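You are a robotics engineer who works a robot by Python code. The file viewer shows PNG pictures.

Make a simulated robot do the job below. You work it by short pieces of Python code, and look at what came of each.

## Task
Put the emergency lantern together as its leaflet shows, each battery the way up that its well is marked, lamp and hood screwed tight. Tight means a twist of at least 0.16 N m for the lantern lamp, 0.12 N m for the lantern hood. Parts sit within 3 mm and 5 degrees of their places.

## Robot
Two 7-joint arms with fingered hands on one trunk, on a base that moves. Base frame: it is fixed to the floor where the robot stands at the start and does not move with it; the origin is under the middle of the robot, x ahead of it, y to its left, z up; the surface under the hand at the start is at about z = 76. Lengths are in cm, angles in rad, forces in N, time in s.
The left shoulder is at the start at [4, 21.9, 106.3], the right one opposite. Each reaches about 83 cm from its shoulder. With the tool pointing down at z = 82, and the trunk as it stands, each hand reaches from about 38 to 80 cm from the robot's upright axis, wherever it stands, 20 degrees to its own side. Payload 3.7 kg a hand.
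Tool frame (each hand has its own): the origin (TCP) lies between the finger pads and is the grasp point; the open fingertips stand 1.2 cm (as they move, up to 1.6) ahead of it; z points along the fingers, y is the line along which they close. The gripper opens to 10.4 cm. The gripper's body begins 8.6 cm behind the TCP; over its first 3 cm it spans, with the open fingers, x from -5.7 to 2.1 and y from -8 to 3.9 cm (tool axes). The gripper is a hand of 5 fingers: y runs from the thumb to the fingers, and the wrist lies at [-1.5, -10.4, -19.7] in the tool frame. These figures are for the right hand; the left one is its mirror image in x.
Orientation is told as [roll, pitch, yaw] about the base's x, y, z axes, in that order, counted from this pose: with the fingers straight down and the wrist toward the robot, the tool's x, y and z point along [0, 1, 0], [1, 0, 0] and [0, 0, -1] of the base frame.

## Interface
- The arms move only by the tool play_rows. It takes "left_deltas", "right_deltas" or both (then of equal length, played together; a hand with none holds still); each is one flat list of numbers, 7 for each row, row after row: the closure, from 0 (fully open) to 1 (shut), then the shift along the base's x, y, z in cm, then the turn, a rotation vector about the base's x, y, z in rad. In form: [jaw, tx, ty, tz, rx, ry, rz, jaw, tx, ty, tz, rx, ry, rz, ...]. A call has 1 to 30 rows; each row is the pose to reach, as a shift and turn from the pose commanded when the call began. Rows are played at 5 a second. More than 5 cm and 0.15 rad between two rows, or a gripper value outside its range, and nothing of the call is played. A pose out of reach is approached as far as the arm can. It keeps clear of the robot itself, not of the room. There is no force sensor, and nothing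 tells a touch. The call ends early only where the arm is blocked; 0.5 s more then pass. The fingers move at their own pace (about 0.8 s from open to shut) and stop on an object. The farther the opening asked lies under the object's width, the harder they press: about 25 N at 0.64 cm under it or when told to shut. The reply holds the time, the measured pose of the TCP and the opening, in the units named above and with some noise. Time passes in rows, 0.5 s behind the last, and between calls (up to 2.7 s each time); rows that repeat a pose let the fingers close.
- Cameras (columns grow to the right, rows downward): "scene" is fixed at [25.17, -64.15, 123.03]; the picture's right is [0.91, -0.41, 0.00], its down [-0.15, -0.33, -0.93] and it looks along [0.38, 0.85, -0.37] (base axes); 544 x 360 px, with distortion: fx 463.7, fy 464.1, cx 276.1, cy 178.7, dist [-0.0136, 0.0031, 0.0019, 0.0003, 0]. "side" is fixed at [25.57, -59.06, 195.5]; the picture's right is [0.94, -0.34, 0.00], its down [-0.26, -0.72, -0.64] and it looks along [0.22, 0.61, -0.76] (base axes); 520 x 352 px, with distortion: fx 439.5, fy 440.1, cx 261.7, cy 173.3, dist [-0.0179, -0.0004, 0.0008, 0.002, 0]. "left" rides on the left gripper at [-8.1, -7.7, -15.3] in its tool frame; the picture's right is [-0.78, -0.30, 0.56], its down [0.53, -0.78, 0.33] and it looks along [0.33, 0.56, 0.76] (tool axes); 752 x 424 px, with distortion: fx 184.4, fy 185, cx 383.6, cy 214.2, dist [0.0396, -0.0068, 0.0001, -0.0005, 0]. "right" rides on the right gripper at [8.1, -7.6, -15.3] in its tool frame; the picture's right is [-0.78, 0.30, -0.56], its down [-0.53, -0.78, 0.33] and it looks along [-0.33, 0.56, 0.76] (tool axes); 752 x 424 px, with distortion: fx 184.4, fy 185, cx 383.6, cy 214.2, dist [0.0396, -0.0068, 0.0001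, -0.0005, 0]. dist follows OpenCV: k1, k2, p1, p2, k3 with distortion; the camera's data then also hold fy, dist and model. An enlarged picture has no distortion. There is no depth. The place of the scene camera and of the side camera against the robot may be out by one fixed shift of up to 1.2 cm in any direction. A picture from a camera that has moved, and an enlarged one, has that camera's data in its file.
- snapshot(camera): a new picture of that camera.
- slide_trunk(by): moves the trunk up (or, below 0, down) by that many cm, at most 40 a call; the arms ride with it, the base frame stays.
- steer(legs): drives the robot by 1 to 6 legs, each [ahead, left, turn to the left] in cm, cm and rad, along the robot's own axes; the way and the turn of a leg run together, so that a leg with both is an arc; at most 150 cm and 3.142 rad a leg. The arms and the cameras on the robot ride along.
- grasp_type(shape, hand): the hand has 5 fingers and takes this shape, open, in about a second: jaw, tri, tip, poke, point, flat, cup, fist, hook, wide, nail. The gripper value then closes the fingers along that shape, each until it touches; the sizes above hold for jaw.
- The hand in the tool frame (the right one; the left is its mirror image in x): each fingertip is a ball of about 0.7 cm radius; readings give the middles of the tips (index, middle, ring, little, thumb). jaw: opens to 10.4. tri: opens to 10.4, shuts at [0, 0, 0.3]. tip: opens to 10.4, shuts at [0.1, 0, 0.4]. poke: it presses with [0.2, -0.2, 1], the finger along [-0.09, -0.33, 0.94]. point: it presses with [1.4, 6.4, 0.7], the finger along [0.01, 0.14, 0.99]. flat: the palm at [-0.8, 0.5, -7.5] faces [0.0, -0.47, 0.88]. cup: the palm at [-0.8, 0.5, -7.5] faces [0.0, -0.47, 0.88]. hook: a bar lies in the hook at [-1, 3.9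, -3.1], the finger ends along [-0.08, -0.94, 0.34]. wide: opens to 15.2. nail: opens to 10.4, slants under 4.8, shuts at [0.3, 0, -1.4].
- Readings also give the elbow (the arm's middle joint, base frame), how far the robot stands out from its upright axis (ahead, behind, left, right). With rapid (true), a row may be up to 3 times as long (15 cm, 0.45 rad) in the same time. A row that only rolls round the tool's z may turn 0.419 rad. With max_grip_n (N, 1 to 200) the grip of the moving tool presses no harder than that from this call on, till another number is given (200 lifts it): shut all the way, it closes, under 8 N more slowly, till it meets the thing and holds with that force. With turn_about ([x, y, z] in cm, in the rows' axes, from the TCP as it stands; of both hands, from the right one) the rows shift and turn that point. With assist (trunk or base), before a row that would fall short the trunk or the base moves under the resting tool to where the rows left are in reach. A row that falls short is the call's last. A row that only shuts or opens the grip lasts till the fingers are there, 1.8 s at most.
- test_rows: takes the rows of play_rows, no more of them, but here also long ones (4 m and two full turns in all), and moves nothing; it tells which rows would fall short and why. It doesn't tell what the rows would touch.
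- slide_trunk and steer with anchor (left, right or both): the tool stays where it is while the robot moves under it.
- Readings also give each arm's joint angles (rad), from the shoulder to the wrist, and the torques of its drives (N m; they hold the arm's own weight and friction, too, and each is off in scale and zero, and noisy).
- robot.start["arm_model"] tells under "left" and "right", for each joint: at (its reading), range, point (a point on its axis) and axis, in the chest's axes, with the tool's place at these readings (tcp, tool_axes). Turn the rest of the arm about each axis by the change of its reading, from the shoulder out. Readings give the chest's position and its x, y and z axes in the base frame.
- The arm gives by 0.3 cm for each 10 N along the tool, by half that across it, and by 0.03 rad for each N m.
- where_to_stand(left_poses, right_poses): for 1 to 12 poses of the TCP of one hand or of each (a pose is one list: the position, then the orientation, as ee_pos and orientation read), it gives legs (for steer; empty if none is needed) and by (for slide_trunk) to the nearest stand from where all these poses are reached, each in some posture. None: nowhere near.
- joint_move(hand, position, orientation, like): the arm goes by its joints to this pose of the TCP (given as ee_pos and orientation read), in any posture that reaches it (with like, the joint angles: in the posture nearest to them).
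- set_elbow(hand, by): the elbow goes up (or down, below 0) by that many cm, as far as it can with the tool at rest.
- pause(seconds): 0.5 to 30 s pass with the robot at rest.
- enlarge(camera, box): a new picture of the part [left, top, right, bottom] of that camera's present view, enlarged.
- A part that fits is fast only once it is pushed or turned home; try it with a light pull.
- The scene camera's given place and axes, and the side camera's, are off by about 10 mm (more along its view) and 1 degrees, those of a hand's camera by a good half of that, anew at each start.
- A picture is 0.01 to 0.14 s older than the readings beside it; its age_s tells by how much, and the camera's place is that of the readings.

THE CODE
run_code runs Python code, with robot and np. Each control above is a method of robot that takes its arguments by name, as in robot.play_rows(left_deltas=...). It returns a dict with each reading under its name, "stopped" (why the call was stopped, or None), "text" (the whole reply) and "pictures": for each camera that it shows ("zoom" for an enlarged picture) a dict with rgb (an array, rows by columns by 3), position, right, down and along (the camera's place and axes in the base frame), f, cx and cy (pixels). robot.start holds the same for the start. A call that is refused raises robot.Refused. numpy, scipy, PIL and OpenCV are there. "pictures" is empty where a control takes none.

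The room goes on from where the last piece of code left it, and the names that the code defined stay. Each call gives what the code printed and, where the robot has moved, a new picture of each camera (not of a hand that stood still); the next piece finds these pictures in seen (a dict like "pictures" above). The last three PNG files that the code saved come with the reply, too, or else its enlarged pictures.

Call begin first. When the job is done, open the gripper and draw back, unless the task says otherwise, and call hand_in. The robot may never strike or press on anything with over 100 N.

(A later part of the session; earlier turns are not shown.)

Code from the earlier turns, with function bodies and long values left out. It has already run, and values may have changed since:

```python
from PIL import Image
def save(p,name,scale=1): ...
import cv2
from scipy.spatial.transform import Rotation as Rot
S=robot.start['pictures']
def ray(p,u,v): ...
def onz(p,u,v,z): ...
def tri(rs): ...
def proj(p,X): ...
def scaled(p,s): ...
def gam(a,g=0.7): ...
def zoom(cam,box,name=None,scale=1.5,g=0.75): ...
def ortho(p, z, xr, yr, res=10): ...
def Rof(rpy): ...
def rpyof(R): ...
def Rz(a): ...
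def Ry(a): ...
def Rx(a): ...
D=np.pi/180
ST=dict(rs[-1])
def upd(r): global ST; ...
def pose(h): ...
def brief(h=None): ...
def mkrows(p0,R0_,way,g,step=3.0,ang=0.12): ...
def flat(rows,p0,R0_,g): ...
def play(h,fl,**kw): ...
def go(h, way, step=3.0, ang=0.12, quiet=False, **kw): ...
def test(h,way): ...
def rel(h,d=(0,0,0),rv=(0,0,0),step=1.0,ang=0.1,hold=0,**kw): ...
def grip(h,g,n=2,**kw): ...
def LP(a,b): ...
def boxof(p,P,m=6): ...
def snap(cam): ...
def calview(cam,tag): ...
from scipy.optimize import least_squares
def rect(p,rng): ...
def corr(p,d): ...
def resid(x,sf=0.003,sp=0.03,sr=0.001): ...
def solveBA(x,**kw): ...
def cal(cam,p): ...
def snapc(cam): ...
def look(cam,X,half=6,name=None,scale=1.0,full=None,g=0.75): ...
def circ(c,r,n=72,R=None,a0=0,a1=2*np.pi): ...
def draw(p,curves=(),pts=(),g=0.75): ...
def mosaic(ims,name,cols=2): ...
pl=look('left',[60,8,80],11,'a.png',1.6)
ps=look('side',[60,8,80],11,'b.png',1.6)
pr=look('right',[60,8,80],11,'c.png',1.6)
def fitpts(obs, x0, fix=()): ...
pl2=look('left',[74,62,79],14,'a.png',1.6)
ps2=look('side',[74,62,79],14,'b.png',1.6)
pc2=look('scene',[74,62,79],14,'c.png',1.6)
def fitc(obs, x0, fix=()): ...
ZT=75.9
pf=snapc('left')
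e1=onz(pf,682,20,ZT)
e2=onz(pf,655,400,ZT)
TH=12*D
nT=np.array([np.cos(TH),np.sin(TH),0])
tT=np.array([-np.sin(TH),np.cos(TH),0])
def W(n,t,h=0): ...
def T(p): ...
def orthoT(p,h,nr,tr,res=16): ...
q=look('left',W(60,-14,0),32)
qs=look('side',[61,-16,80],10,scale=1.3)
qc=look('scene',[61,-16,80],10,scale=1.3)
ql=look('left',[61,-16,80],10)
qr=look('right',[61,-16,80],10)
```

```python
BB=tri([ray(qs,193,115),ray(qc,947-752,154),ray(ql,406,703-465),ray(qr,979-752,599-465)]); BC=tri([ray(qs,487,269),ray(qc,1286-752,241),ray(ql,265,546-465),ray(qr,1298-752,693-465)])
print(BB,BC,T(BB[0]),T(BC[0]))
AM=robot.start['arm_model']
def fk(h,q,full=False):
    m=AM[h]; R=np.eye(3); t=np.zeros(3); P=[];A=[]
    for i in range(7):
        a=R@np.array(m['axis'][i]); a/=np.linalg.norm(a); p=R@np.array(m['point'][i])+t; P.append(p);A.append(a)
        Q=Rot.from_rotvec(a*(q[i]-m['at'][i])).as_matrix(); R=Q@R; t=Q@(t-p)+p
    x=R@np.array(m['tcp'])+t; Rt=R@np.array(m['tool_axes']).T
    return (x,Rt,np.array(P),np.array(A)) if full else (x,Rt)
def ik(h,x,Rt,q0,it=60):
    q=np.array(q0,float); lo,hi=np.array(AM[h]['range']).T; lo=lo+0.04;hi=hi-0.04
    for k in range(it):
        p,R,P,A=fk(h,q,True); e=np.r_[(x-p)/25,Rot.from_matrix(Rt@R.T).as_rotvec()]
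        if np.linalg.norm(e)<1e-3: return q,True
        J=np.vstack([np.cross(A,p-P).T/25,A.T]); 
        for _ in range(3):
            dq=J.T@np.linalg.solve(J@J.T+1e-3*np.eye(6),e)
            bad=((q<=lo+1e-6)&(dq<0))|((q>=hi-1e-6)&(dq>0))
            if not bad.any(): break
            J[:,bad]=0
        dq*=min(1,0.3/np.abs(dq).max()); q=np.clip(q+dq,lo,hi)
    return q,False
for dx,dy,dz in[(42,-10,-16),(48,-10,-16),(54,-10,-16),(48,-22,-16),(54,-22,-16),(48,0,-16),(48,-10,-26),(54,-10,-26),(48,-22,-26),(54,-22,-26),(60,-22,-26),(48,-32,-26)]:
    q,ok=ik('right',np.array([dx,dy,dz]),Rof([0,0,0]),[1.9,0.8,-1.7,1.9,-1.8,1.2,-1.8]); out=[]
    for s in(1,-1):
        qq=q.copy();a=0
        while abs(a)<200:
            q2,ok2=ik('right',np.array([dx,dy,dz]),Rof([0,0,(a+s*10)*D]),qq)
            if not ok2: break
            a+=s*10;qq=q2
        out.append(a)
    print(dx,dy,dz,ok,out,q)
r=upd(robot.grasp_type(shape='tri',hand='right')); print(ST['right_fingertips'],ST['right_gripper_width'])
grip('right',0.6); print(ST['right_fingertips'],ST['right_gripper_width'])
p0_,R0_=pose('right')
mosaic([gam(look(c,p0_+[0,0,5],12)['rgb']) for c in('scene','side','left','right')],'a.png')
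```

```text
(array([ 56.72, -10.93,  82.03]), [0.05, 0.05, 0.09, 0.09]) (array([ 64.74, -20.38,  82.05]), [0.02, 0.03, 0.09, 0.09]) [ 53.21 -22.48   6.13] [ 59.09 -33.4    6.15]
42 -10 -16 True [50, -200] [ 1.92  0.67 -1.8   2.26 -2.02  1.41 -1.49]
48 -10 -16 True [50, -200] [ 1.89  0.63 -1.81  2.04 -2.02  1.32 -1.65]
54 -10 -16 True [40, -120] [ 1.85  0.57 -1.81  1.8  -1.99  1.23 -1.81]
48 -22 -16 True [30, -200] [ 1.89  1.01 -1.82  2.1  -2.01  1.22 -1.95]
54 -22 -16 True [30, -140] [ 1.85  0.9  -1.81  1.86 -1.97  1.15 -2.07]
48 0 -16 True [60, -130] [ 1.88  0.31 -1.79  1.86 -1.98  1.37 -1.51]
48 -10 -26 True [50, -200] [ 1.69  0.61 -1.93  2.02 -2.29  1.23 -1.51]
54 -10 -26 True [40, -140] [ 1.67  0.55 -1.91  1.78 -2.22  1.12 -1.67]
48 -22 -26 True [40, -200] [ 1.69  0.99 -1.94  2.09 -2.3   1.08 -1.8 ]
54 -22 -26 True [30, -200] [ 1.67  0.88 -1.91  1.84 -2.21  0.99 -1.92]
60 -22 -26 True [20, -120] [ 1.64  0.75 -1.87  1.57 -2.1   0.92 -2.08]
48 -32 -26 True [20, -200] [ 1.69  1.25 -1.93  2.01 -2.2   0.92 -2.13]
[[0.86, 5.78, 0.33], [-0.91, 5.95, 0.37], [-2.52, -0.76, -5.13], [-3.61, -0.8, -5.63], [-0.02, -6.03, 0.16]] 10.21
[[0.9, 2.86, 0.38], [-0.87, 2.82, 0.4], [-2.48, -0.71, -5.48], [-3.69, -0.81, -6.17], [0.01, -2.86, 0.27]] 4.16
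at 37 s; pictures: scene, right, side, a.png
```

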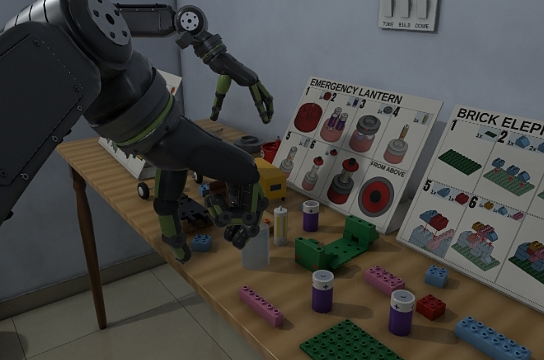

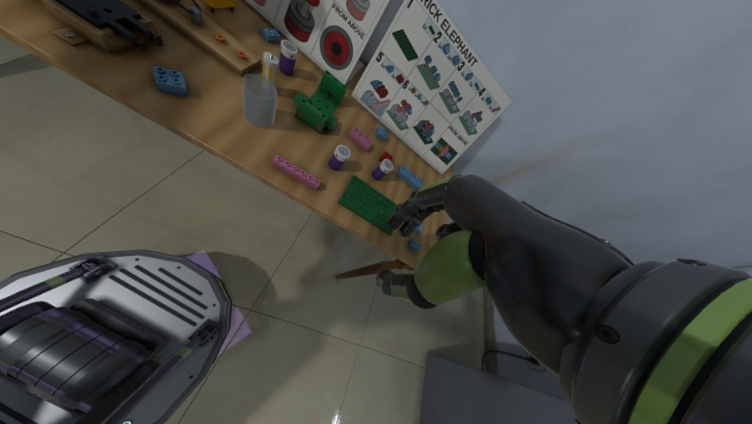

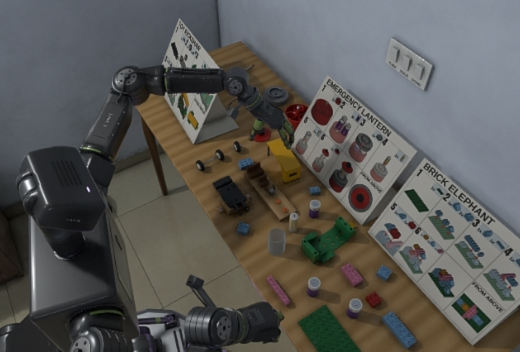

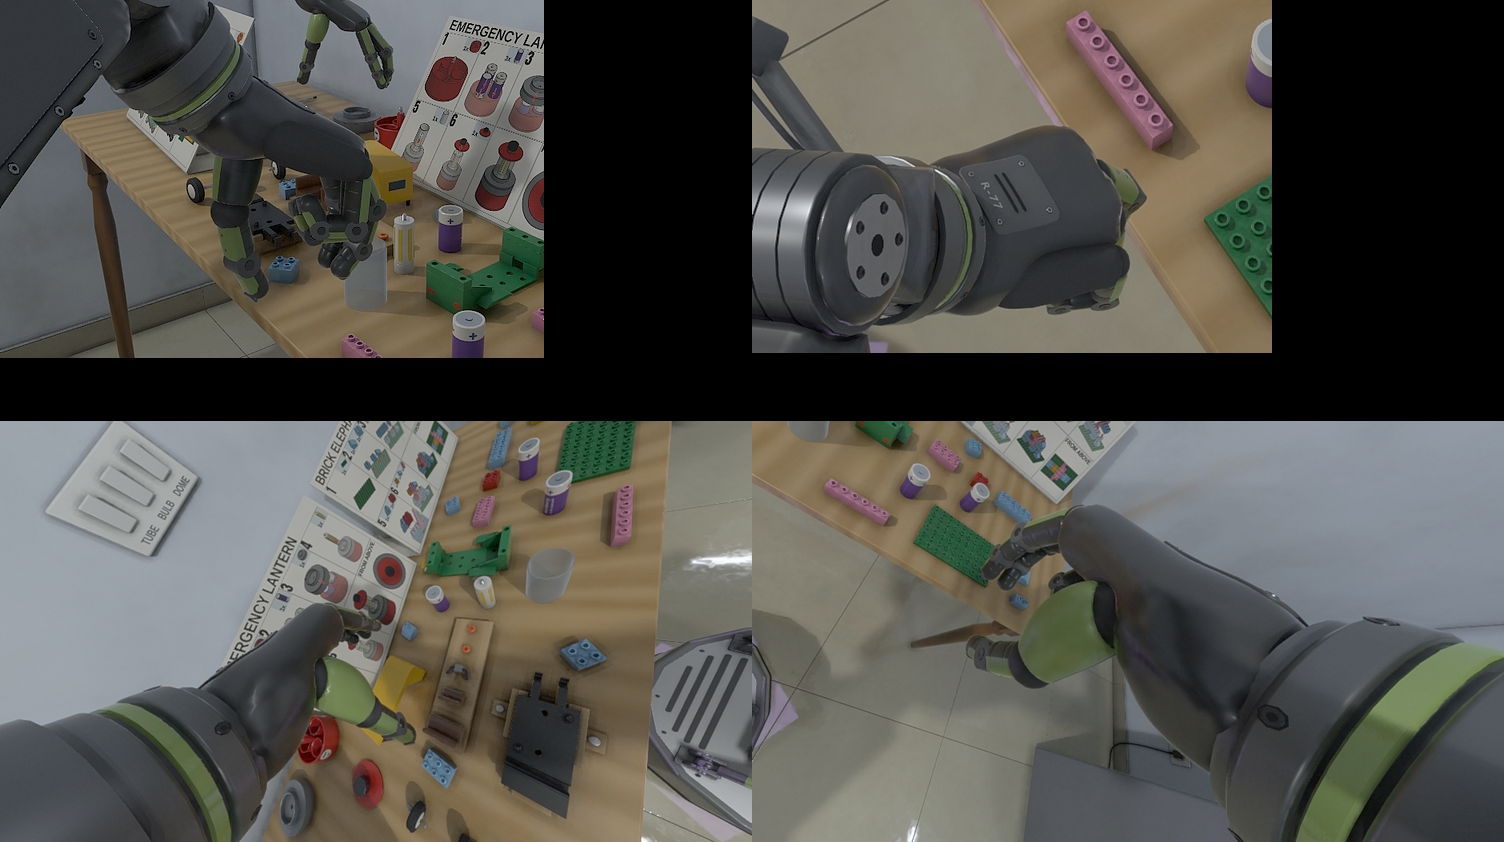

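```python
def base(): return np.array(ST['robot x, y, heading'],float)
def RB(x,y,z):
    b=base(); return np.array([b[0],b[1],0])+Rz(b[2])@np.array([x,y,z],float)
def drive(n,t,head=TH,**kw):
    b=base(); tgt=W(n,t); d=Rz(-b[2])@np.array([tgt[0]-b[0],tgt[1]-b[1],0]); legs=[[float(d[0]),float(d[1]),0.]]
    if abs(head-b[2])>0.02: legs.append([0.,0.,float(head-b[2])])
    r=upd(robot.steer(legs=legs,**kw)); print('drive',r['stopped'],base(),T(base()[:2]),ST['stands out']); return r
go('left',[([50,30,108],Rof([0,0,-0.5])),([34,28,110],Rof([0,0,-0.5]))])
go('right',[([38,-15,102],Rof([0,0,0]))])
drive(8,3); brief(); print(ST['chest position'])
```

```text
left pos [33.82, 27.96, 110.38] rpy [  0.   -0.1 -28.7] w 10.37 q [-0.24  1.83  1.01  2.08  2.02 -1.43  0.3 ] elb [7.16, 52.2, 115.47]
right pos [38.01, -15.01, 101.86] rpy [0.  0.1 0.1] w 4.16 q [ 2.21  0.88 -1.64  2.3  -1.62  1.51 -1.72] elb [21.71, -45.06, 119.35]
drive None [7.12 4.07 0.21] [7.81 2.5 ] [44.5, 39.9, 59.3, 51.6]
left pos [34.18, 38.73, 110.23] rpy [  0.   -0.1 -16.7] w 10.37 q [-0.24  1.83  1.01  2.08  2.02 -1.43  0.3 ] elb [3.37, 57.14, 115.63]
right pos [47.02, -2.4, 101.82] rpy [ 0.   0.1 12.1] w 4.16 q [ 2.21  0.88 -1.64  2.3  -1.62  1.52 -1.72] elb [37.05, -35.32, 119.2]
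[6.79, 4.33, 106.28]
at 44 s; pictures: scene, right, left, side
```

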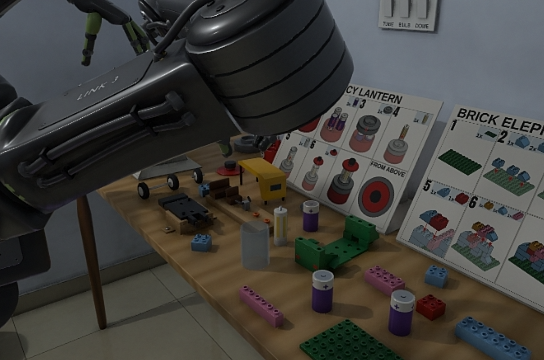

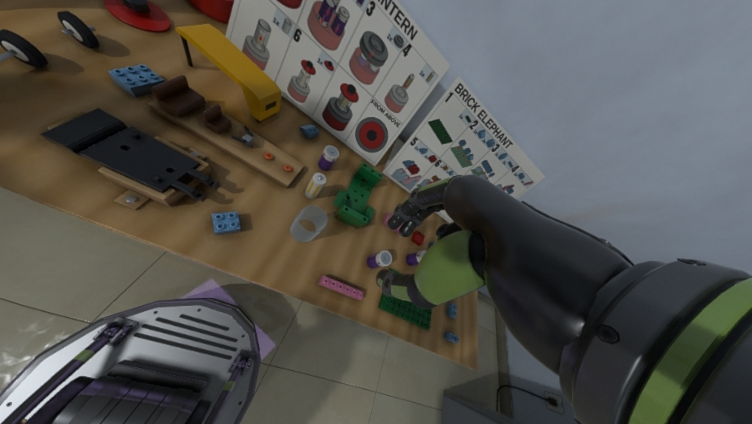

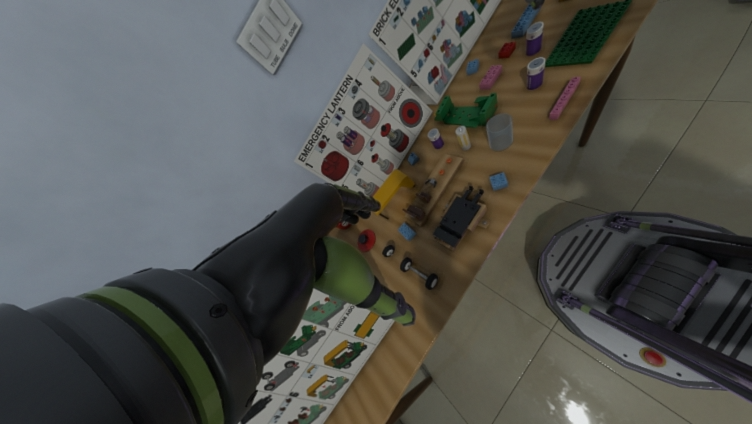

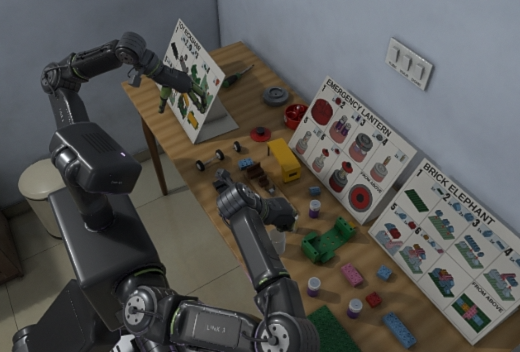

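```python
print('stool',[T(onz(seen['side'],45,182,z)) for z in(42,50)], 'leg',T(onz(S['side'],164,194,0)))
GL=np.array([51.85,6.0,83.55]); LAMP=np.array([59.22,10.7,83.38]); BA=np.array([67.83,13.89,82.05]); BBp=BB[0]; BCp=BC[0]
grip('right',0.25); print(ST['right_gripper_width'])
Rg=Rof([0,0,-10*D])
print(test('right',[(GL+[0,0,8],Rg),(GL-[0,0,2],Rg),(GL+[0,0,10],Rg),(W(74,-20.5,17),Rg),(W(74,-20.5,5.6),Rg)]))
go('right',[(GL+[0,0,6],Rg)])
q=look('right',GL,10,scale=1.5)
Image.fromarray(draw(q,[circ(GL,2.65),circ(LAMP,1.3),circ([*GL[:2],ZT],2.65)],[BA,BBp])).save('a.png')
```

```text
stool [array([ -5.47,  94.14, -33.9 ]), array([ -4.52,  85.94, -25.9 ])] leg [ 44.67  92.95 -75.9 ]
7.65
every row is in reach
right fingertips at the last pose, as now bent (base frame): [[81.3, -4.6, 81.1], [81.0, -6.3, 81.1], [75.4, -7.0, 87.0], [75.1, -8.2, 87.7], [71.9, -3.9, 81.2]]
right pos [51.84, 6.18, 89.39] rpy [ -0.1   0.3 -10. ] w 7.65 q [ 1.94  0.44 -1.85  2.08 -1.93  1.57 -1.12] elb [44.98, -21.76, 116.69]
at 47 s; pictures: scene, right, side, a.png
```

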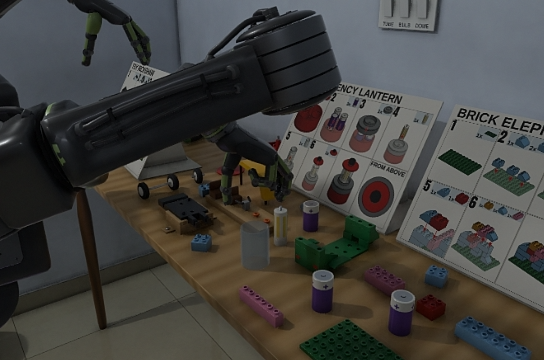

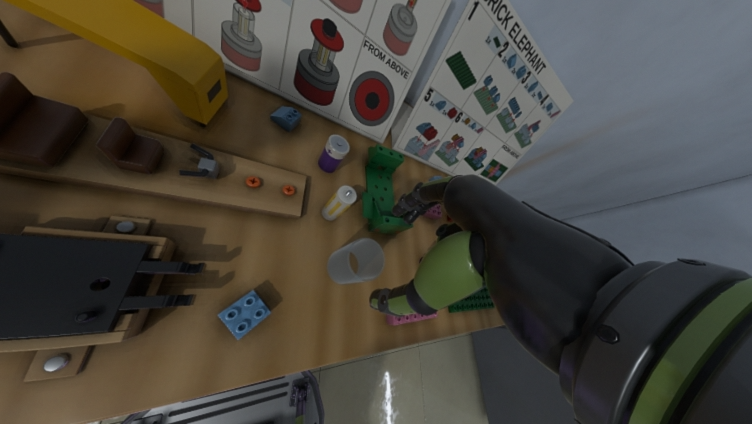

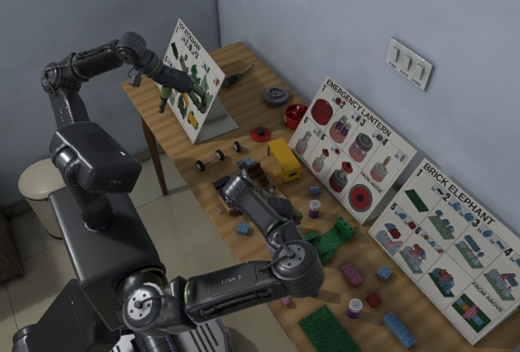

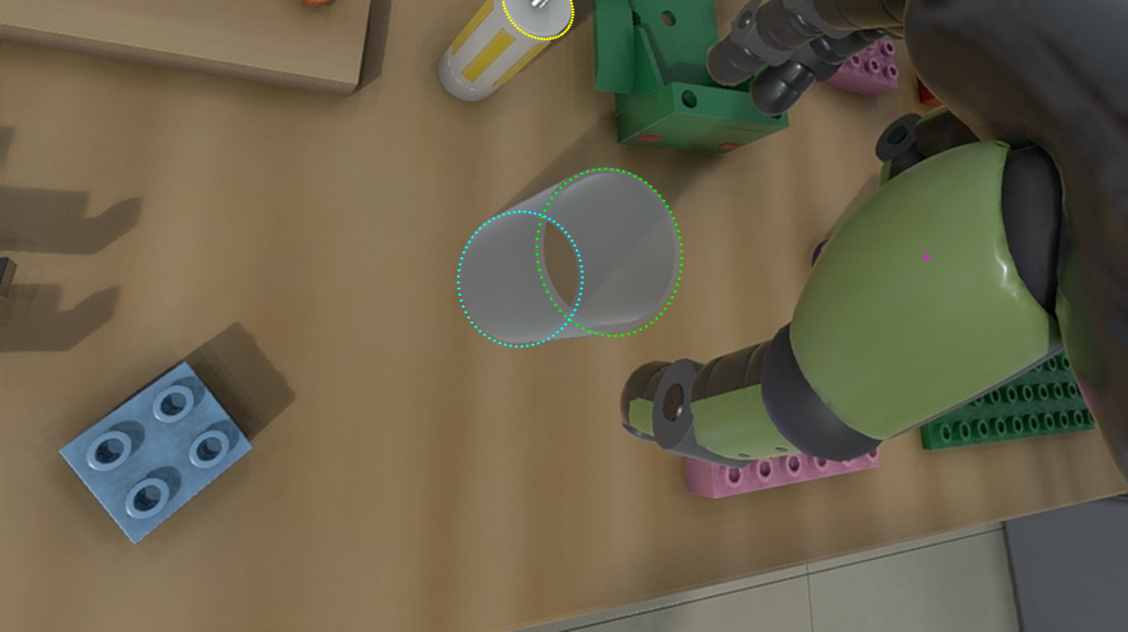

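```python
def fine(h,p,R,tol=0.04,n=3,step=1.0,**kw):
    p=np.array(p,float)
    for i in range(n):
        pm,Rm=pose(h); rv=Rot.from_matrix(R@Rm.T).as_rotvec()
        if np.linalg.norm(p-pm)<tol and np.linalg.norm(rv)<0.003: break
        r=rel(h,p-pm,rv,step=step,hold=1,**kw)
        if r['stopped']: break
def tips(h):
    p,R=pose(h); return np.array(ST[h+'_fingertips'])@R.T+p
fine('right',GL+[0,0,2],Rg); brief('right')
fine('right',GL+[0,0,-1.6],Rg); brief('right')
grip('right',1.0,n=4,max_grip_n=8); brief('right'); print(ST['right_fingertips'])
q=look('right',GL,8,scale=1.0); q2=look('scene',GL,8,scale=1.3)
mosaic([draw(x,[circ(GL,2.65),circ([*GL[:2],ZT],2.65)],tips('right')) for x in(q,q2)],'a.png')
```

```text
right pos [51.85, 6.01, 85.69] rpy [ 0.2  0.1 -9.9] w 7.65 q [ 1.86  0.43 -1.91  2.09 -2.02  1.54 -1.06] elb [45.61, -21.59, 114.2]
right pos [51.89, 6.17, 81.98] rpy [  0.1   0.1 -10. ] w 7.65 q [ 1.79  0.41 -1.97  2.07 -2.12  1.52 -1.02] elb [46.27, -20.52, 111.82]
right pos [51.9, 6.18, 81.99] rpy [  0.1   0.1 -10. ] w 0.02 q [ 1.79  0.41 -1.97  2.07 -2.12  1.52 -1.02] elb [46.2, -20.93, 112.11]
[[0.82, 0.29, 0.22], [-0.73, 0.31, 0.18], [-2.52, -0.77, -6.05], [-3.57, -0.71, -6.69], [0.01, -0.51, 0.22]]
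at 55 s; pictures: scene, right, side, a.png
```

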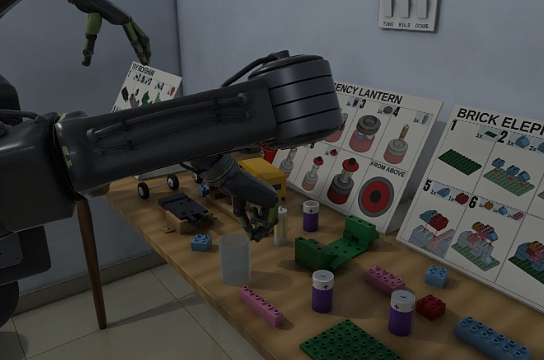

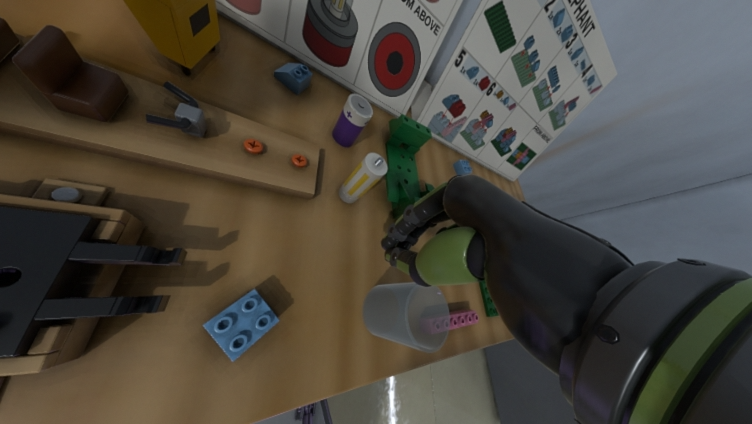

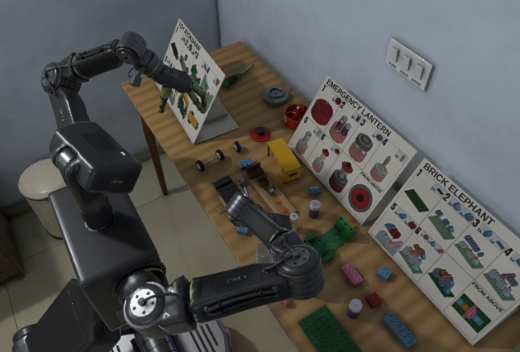

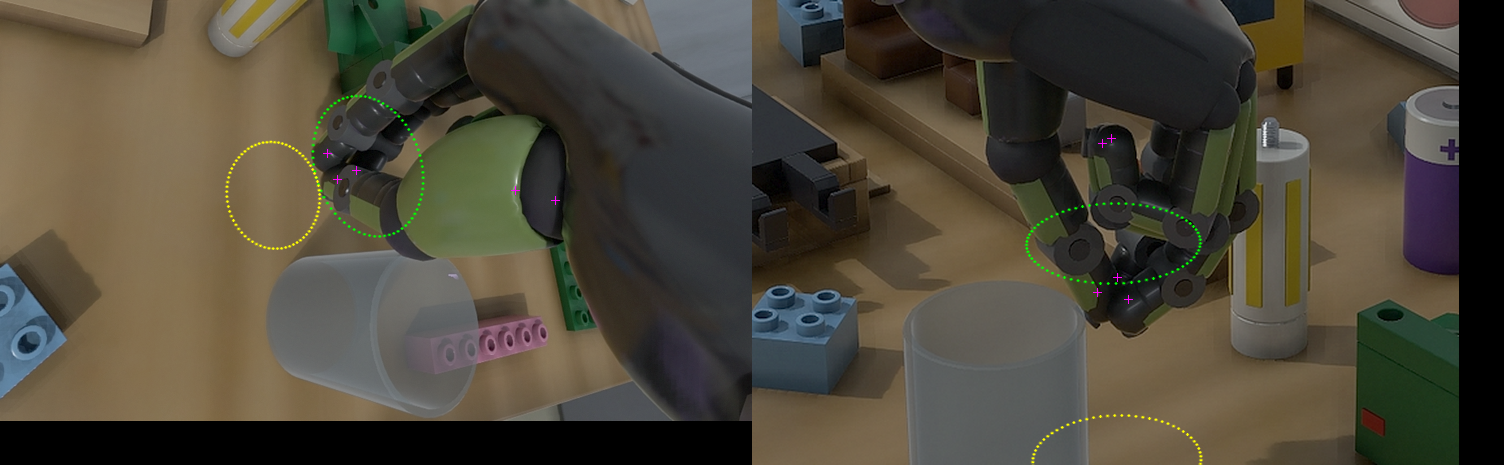

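```python
q1=look('right',[47,3,80],8,scale=1.0); q2=look('scene',[47,3,80],8,scale=1.3)
rel('right',(0.6,0.4,0)); rel('right',(0,0,9),step=2)
grip('right',0.25)
q3=look('right',[47,3,80],8,scale=1.0); q4=look('left',[47,3,80],8,scale=1.0)
mosaic([gam(x['rgb']) for x in(q1,q2,q3,q4)],'a.png'); brief('right')
```

```text
right pos [52.48, 6.51, 90.86] rpy [  0.1   0.1 -10. ] w 7.95 q [ 1.96  0.43 -1.84  2.04 -1.9   1.57 -1.16] elb [44.85, -21.94, 117.34]
at 59 s; pictures: scene, right, side, a.png
```

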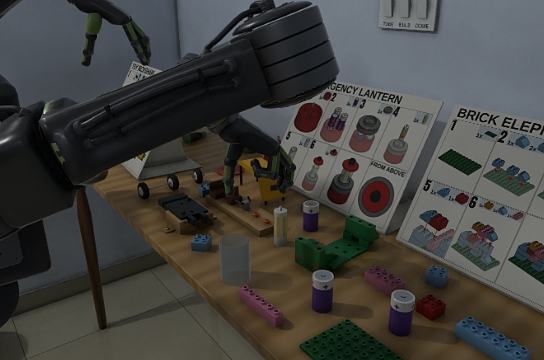

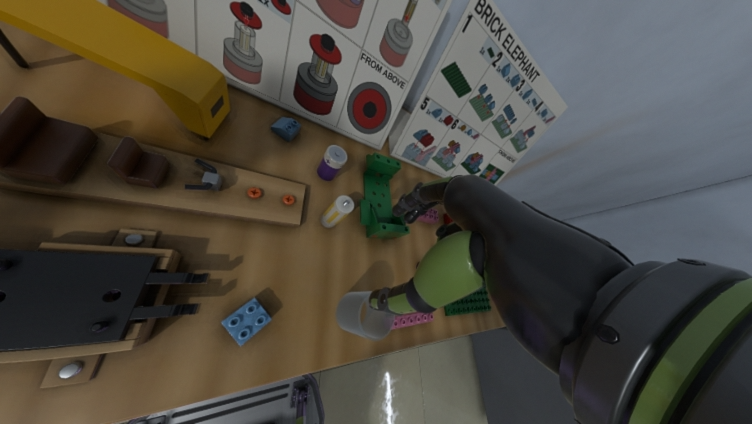

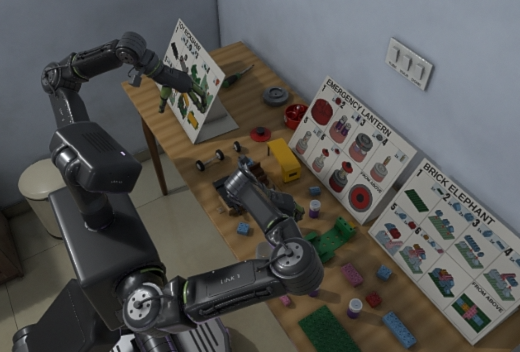

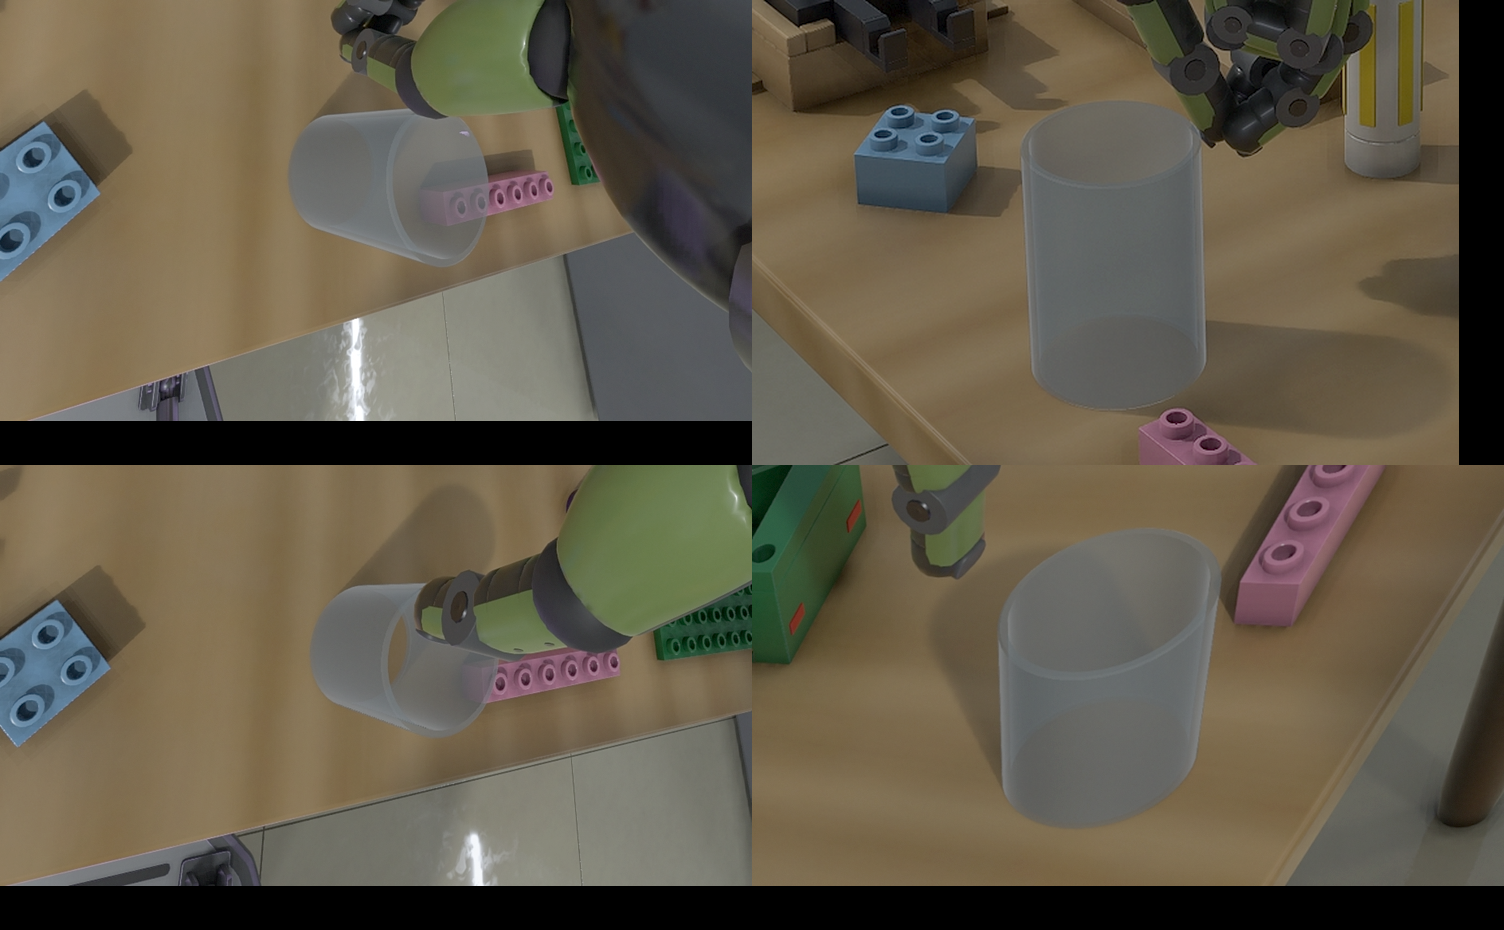

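```python
def off(L,dx,dy): return [(u-dx,v-dy) for u,v in L]
g,e=fitc([(q2,off([(1022,148),(1201,140),(1112,100),(1112,187)],752,0)),(q4,off([(999,630),(1221,572),(1150,528),(1070,678)],752,465)),(q1,[(385,170),(487,185),(445,266)])],(47,3,83.5,2.65)); print(g,e,T(g[:3]))
print(fitc([(q2,off([(1118,408),(1032,366),(1206,358)],752,0)),(q4,off([(1075,826),(1160,800)],752,465)),(q1,[(289,175)])],(47,3,75.9,2.65)))
GL=g[:3]
ims=[]
for gg in(0.25,0.4,0.5,0.6,0.7,0.8):
    grip('right',gg,n=3); print(gg,ST['right_gripper_width'],ST['right_fingertips'])
    if gg in(0.25,0.5,0.7):
        p_,R_=pose('right')
        for c in('scene','left'): ims.append(draw(look(c,p_+[0,0,2],7),[],list(tips('right'))+[p_]))
mosaic(ims,'a.png')
```

```text
[46.95  2.88 83.44  2.62] 0.089 [46.53 -6.94  7.54]
(array([46.93,  2.77, 76.09,  2.62]), 0.053)
0.25 7.95 [[0.93, 4.64, 0.39], [-0.91, 4.6, 0.45], [-2.46, -0.71, -5.47], [-3.65, -0.77, -6.17], [0.02, -4.65, 0.33]]
0.4 6.32 [[0.88, 3.81, 0.45], [-0.86, 3.79, 0.34], [-2.46, -0.71, -5.47], [-3.65, -0.77, -6.17], [-0.05, -3.93, 0.25]]
0.5 5.2 [[0.93, 3.3, 0.37], [-0.88, 3.28, 0.37], [-2.46, -0.71, -5.47], [-3.65, -0.77, -6.17], [0.04, -3.36, 0.31]]
0.6 4.1 [[0.82, 2.76, 0.43], [-0.91, 2.69, 0.46], [-2.46, -0.71, -5.47], [-3.65, -0.77, -6.17], [0.07, -2.65, 0.31]]
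0.7 3.21 [[0.9, 2.29, 0.38], [-0.97, 2.28, 0.46], [-2.46, -0.71, -5.47], [-3.71, -0.78, -6.1], [0.01, -2.47, 0.37]]
0.8 2.25 [[0.92, 1.78, 0.44], [-0.94, 1.83, 0.33], [-2.51, -0.7, -5.59], [-3.55, -0.78, -6.16], [-0.02, -1.78, 0.3]]
at 66 s; pictures: scene, right, side, a.png
```

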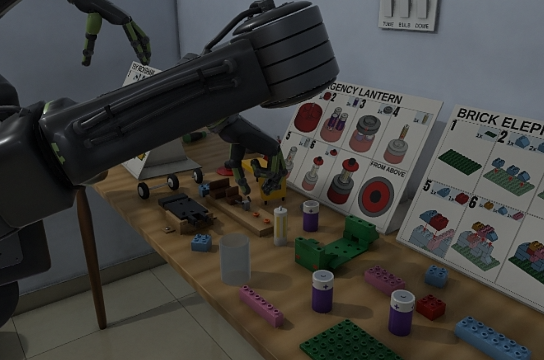

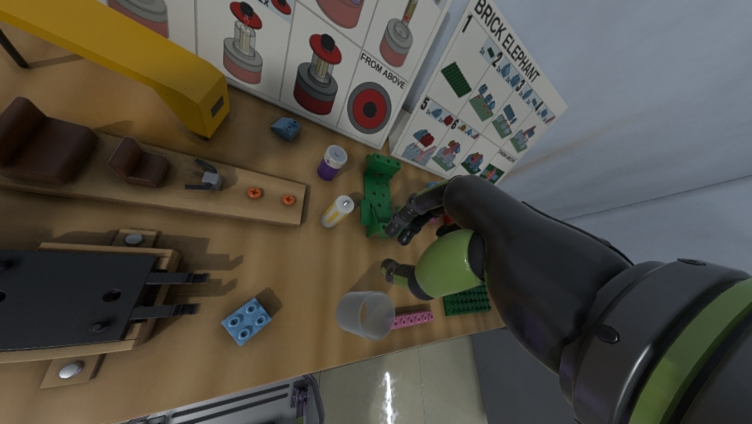

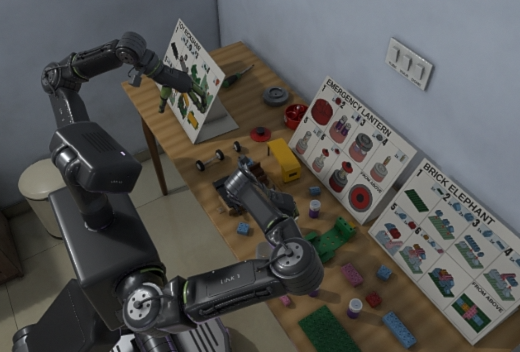

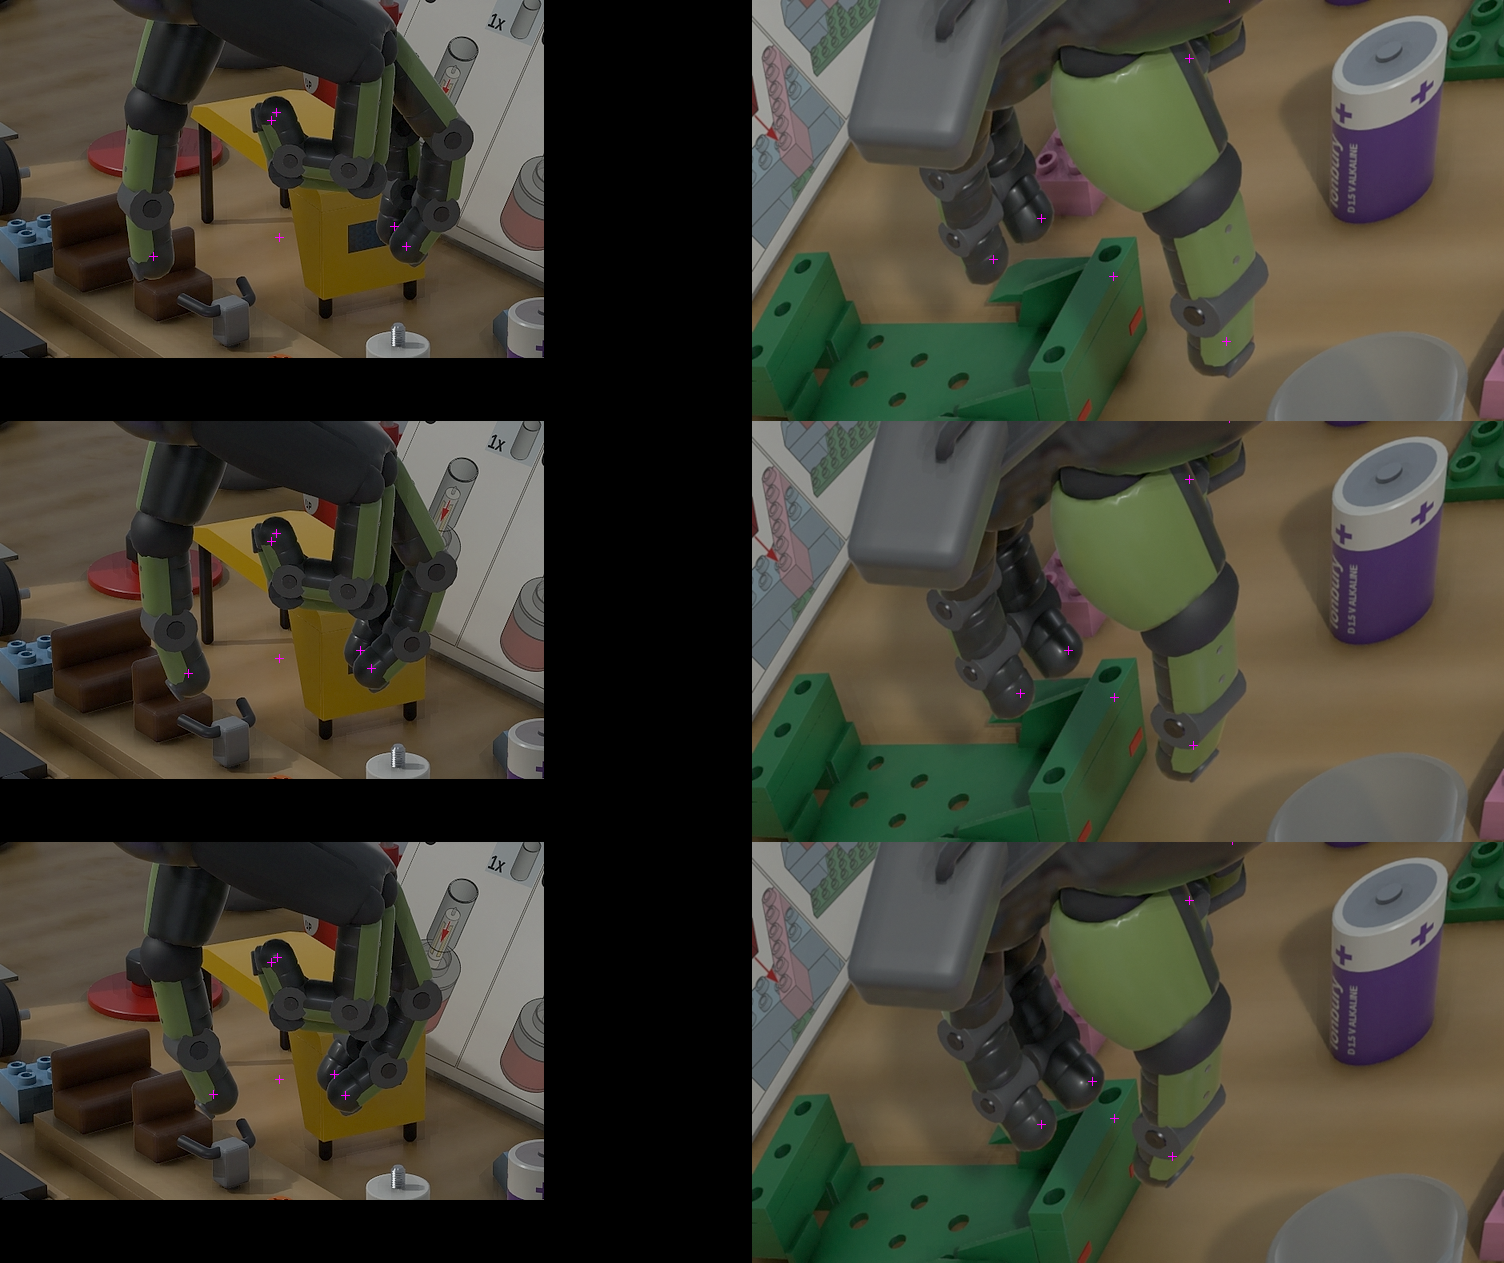

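```python
def fine(h,p,R,tol=0.05,n=4,step=1.0,v=False,**kw):
    p=np.array(p,float)
    for i in range(n):
        pm,Rm=pose(h); rv=Rot.from_matrix(R@Rm.T).as_rotvec()
        if v: print('  err',pm-p,np.round(rv,4))
        if np.linalg.norm(p-pm)<tol and np.linalg.norm(rv)<0.004: break
        r=rel(h,p-pm,rv,step=step,hold=2,**kw)
        if r['stopped']: break
    if v: print('  end',pose(h)[0]-p)
GL=np.array([46.94,2.83,83.5])
grip('right',0.3)
fine('right',GL+[0,0,2.5],Rg,v=True,step=2)
q=look('right',GL,6); q2=look('scene',GL,6,scale=1.2); q3=look('left',GL,6)
ims=[draw(x,[circ(GL,2.65),circ([*GL[:2],ZT],2.65)],tips('right')) for x in(q,q2,q3)]
fine('right',GL+[0,0,-1.6],Rg,v=True)
q=look('right',GL,6); q2=look('scene',GL,6,scale=1.2); q3=look('left',GL,6)
ims2=[draw(x,[circ(GL,2.65),circ([*GL[:2],ZT],2.65)],tips('right')) for x in(q,q2,q3)]
mosaic([a for b in zip(ims,ims2) for a in b],'a.png')
```

```text
err [5.54 3.68 4.86] [-0. -0.  0.]
  err [-0.16 -0.16 -0.02] [ 0. -0. -0.]
  err [0.17 0.12 0.18] [-0. -0.  0.]
  err [-0.16 -0.04 -0.03] [ 0. -0. -0.]
  end [-0.03  0.1  -0.1 ]
  err [-0.03  0.1   4.  ] [ 0. -0.  0.]
  err [ 0.06 -0.04  0.01] [ 0. -0.  0.]
  err [ 0.06 -0.06  0.04] [ 0. -0.  0.]
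  err [ 0.02 -0.05 -0.04] [ 0. -0.  0.]
  end [-0.1   0.05  0.04]
at 75 s; pictures: scene, right, side, a.png
```

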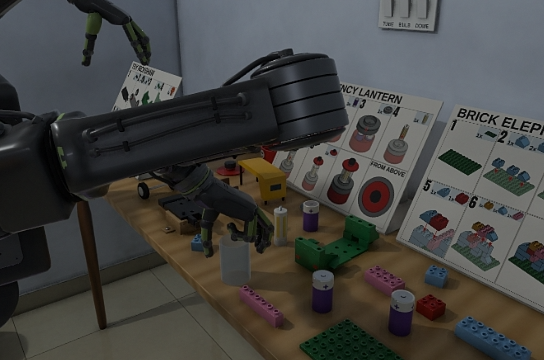

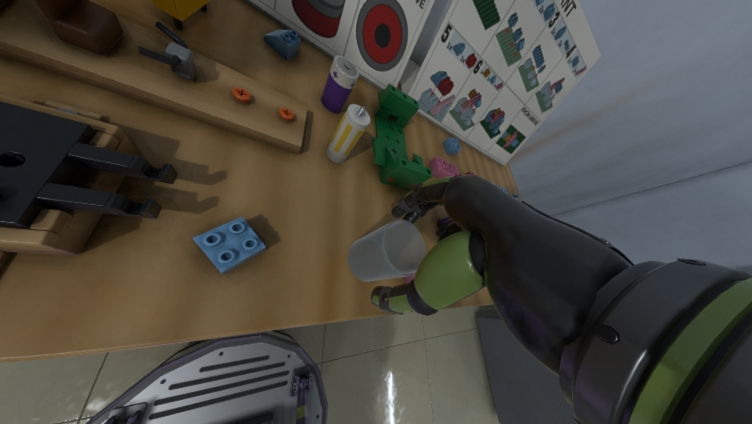

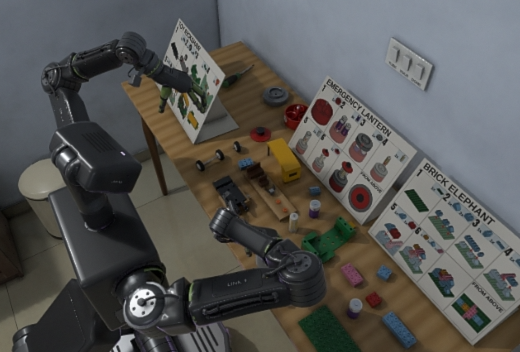

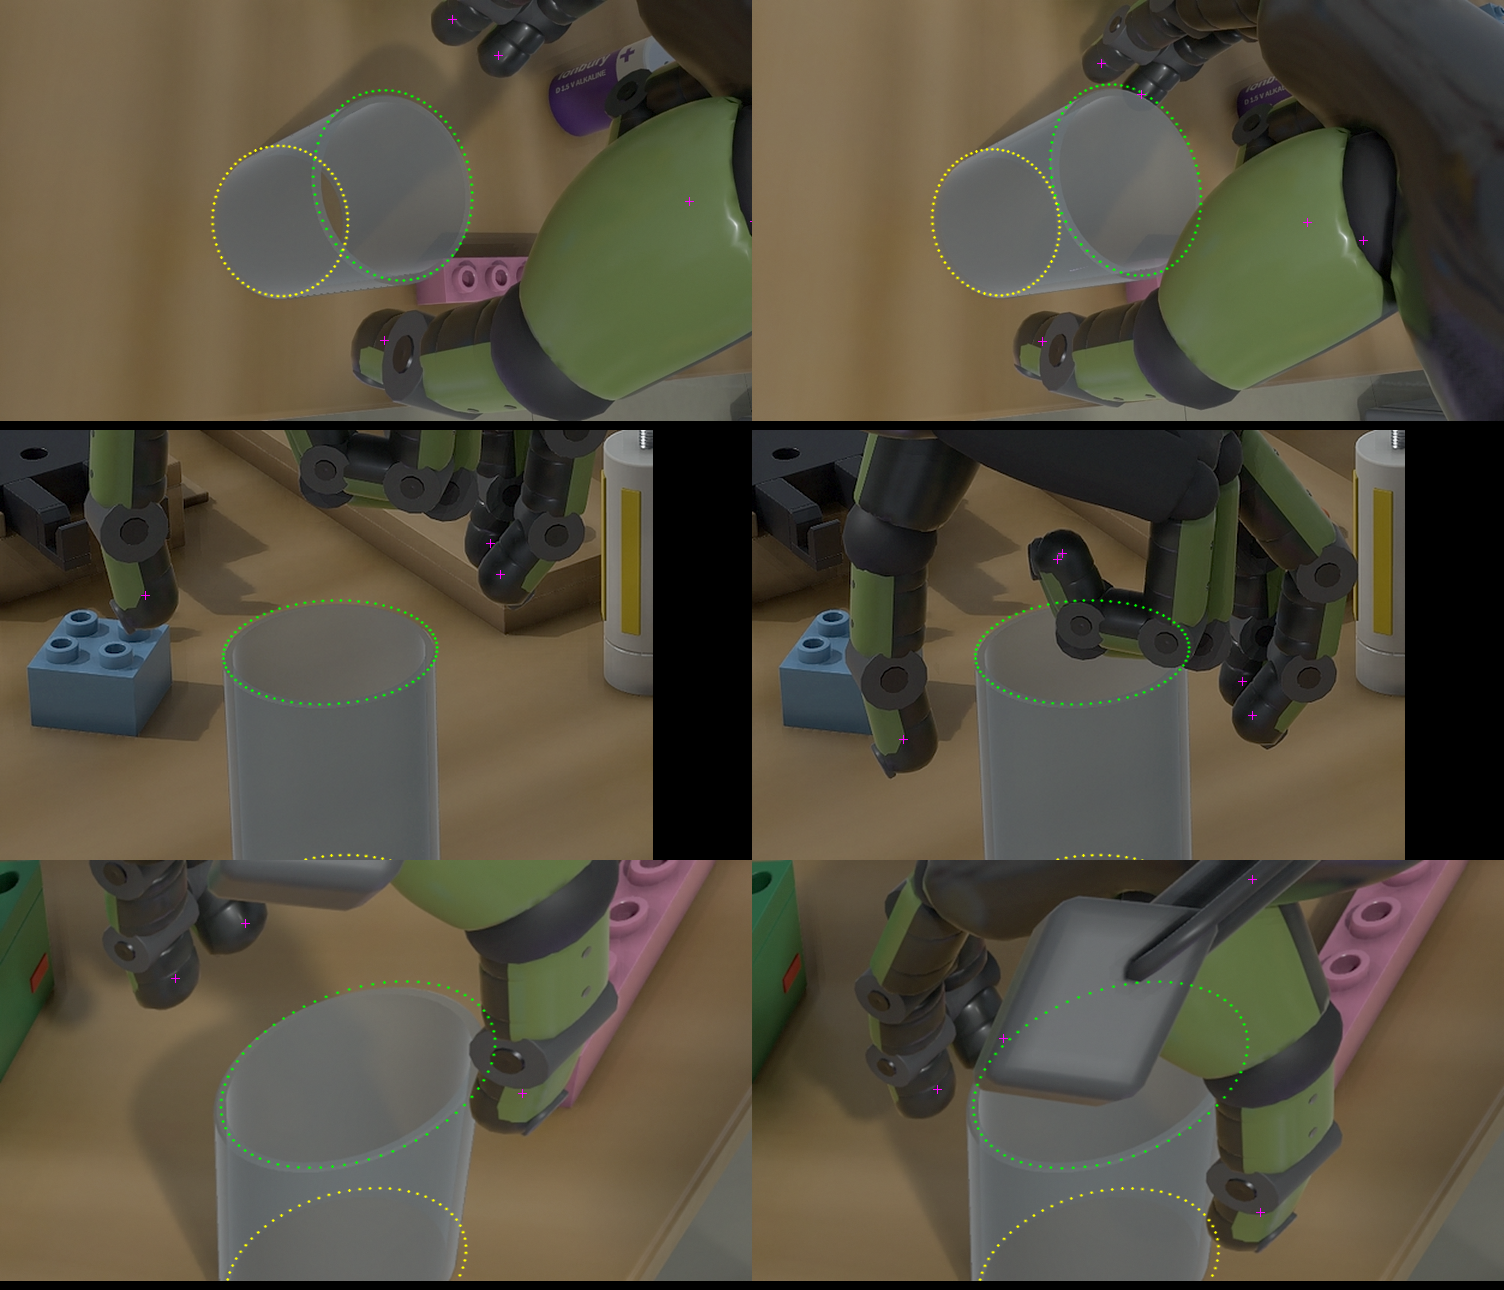

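```python
def fine(h,p,R,tol=0.06,n=4,step=1.0,v=False,**kw):
    p=np.array(p,float)
    for i in range(n):
        pm,Rm=pose(h); rv=Rot.from_matrix(R@Rm.T).as_rotvec(); d=p-pm
        if v: print('  err',-d,np.round(rv*1000,1))
        if np.linalg.norm(d)<tol and np.linalg.norm(rv)<0.004: break
        k=1.0 if np.linalg.norm(d)>0.5 else 0.55; kr=1.0 if np.linalg.norm(rv)>0.02 else 0.55
        r=rel(h,d*k,rv*kr,step=step,hold=1,**kw)
        if r['stopped']: break
    if v: print('  end',pose(h)[0]-p)
ims=[]
for gg in(0.40,0.45,0.49,0.525):
    grip('right',gg,n=2); print(gg,ST['right_gripper_width'],ST['right_fingertips'][:2],ST['right_fingertips'][4],ST['right_ee_pos'])
    if gg>0.48:
        for c,s in(('right',1),('scene',1.2)): ims.append(draw(look(c,GL,6,scale=s),[circ(GL,2.65),circ([*GL[:2],ZT],2.65)],tips('right')))
mosaic(ims,'a.png')
```

```text
0.4 6.24 [[0.86, 3.75, 0.43], [-0.83, 3.92, 0.34]] [-0.02, -3.86, 0.33] [46.84, 2.86, 81.94]
0.45 5.67 [[0.8, 3.52, 0.4], [-0.94, 3.46, 0.34]] [0.1, -3.58, 0.39] [46.84, 2.86, 81.94]
0.49 5.31 [[0.79, 3.35, 0.39], [-0.9, 3.37, 0.31]] [-0.05, -3.43, 0.24] [46.84, 2.86, 81.94]
0.525 5.02 [[0.91, 3.18, 0.46], [-0.88, 3.22, 0.41]] [-0.01, -3.29, 0.38] [46.85, 2.87, 81.95]
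at 78 s; pictures: scene, right, side, a.png
```

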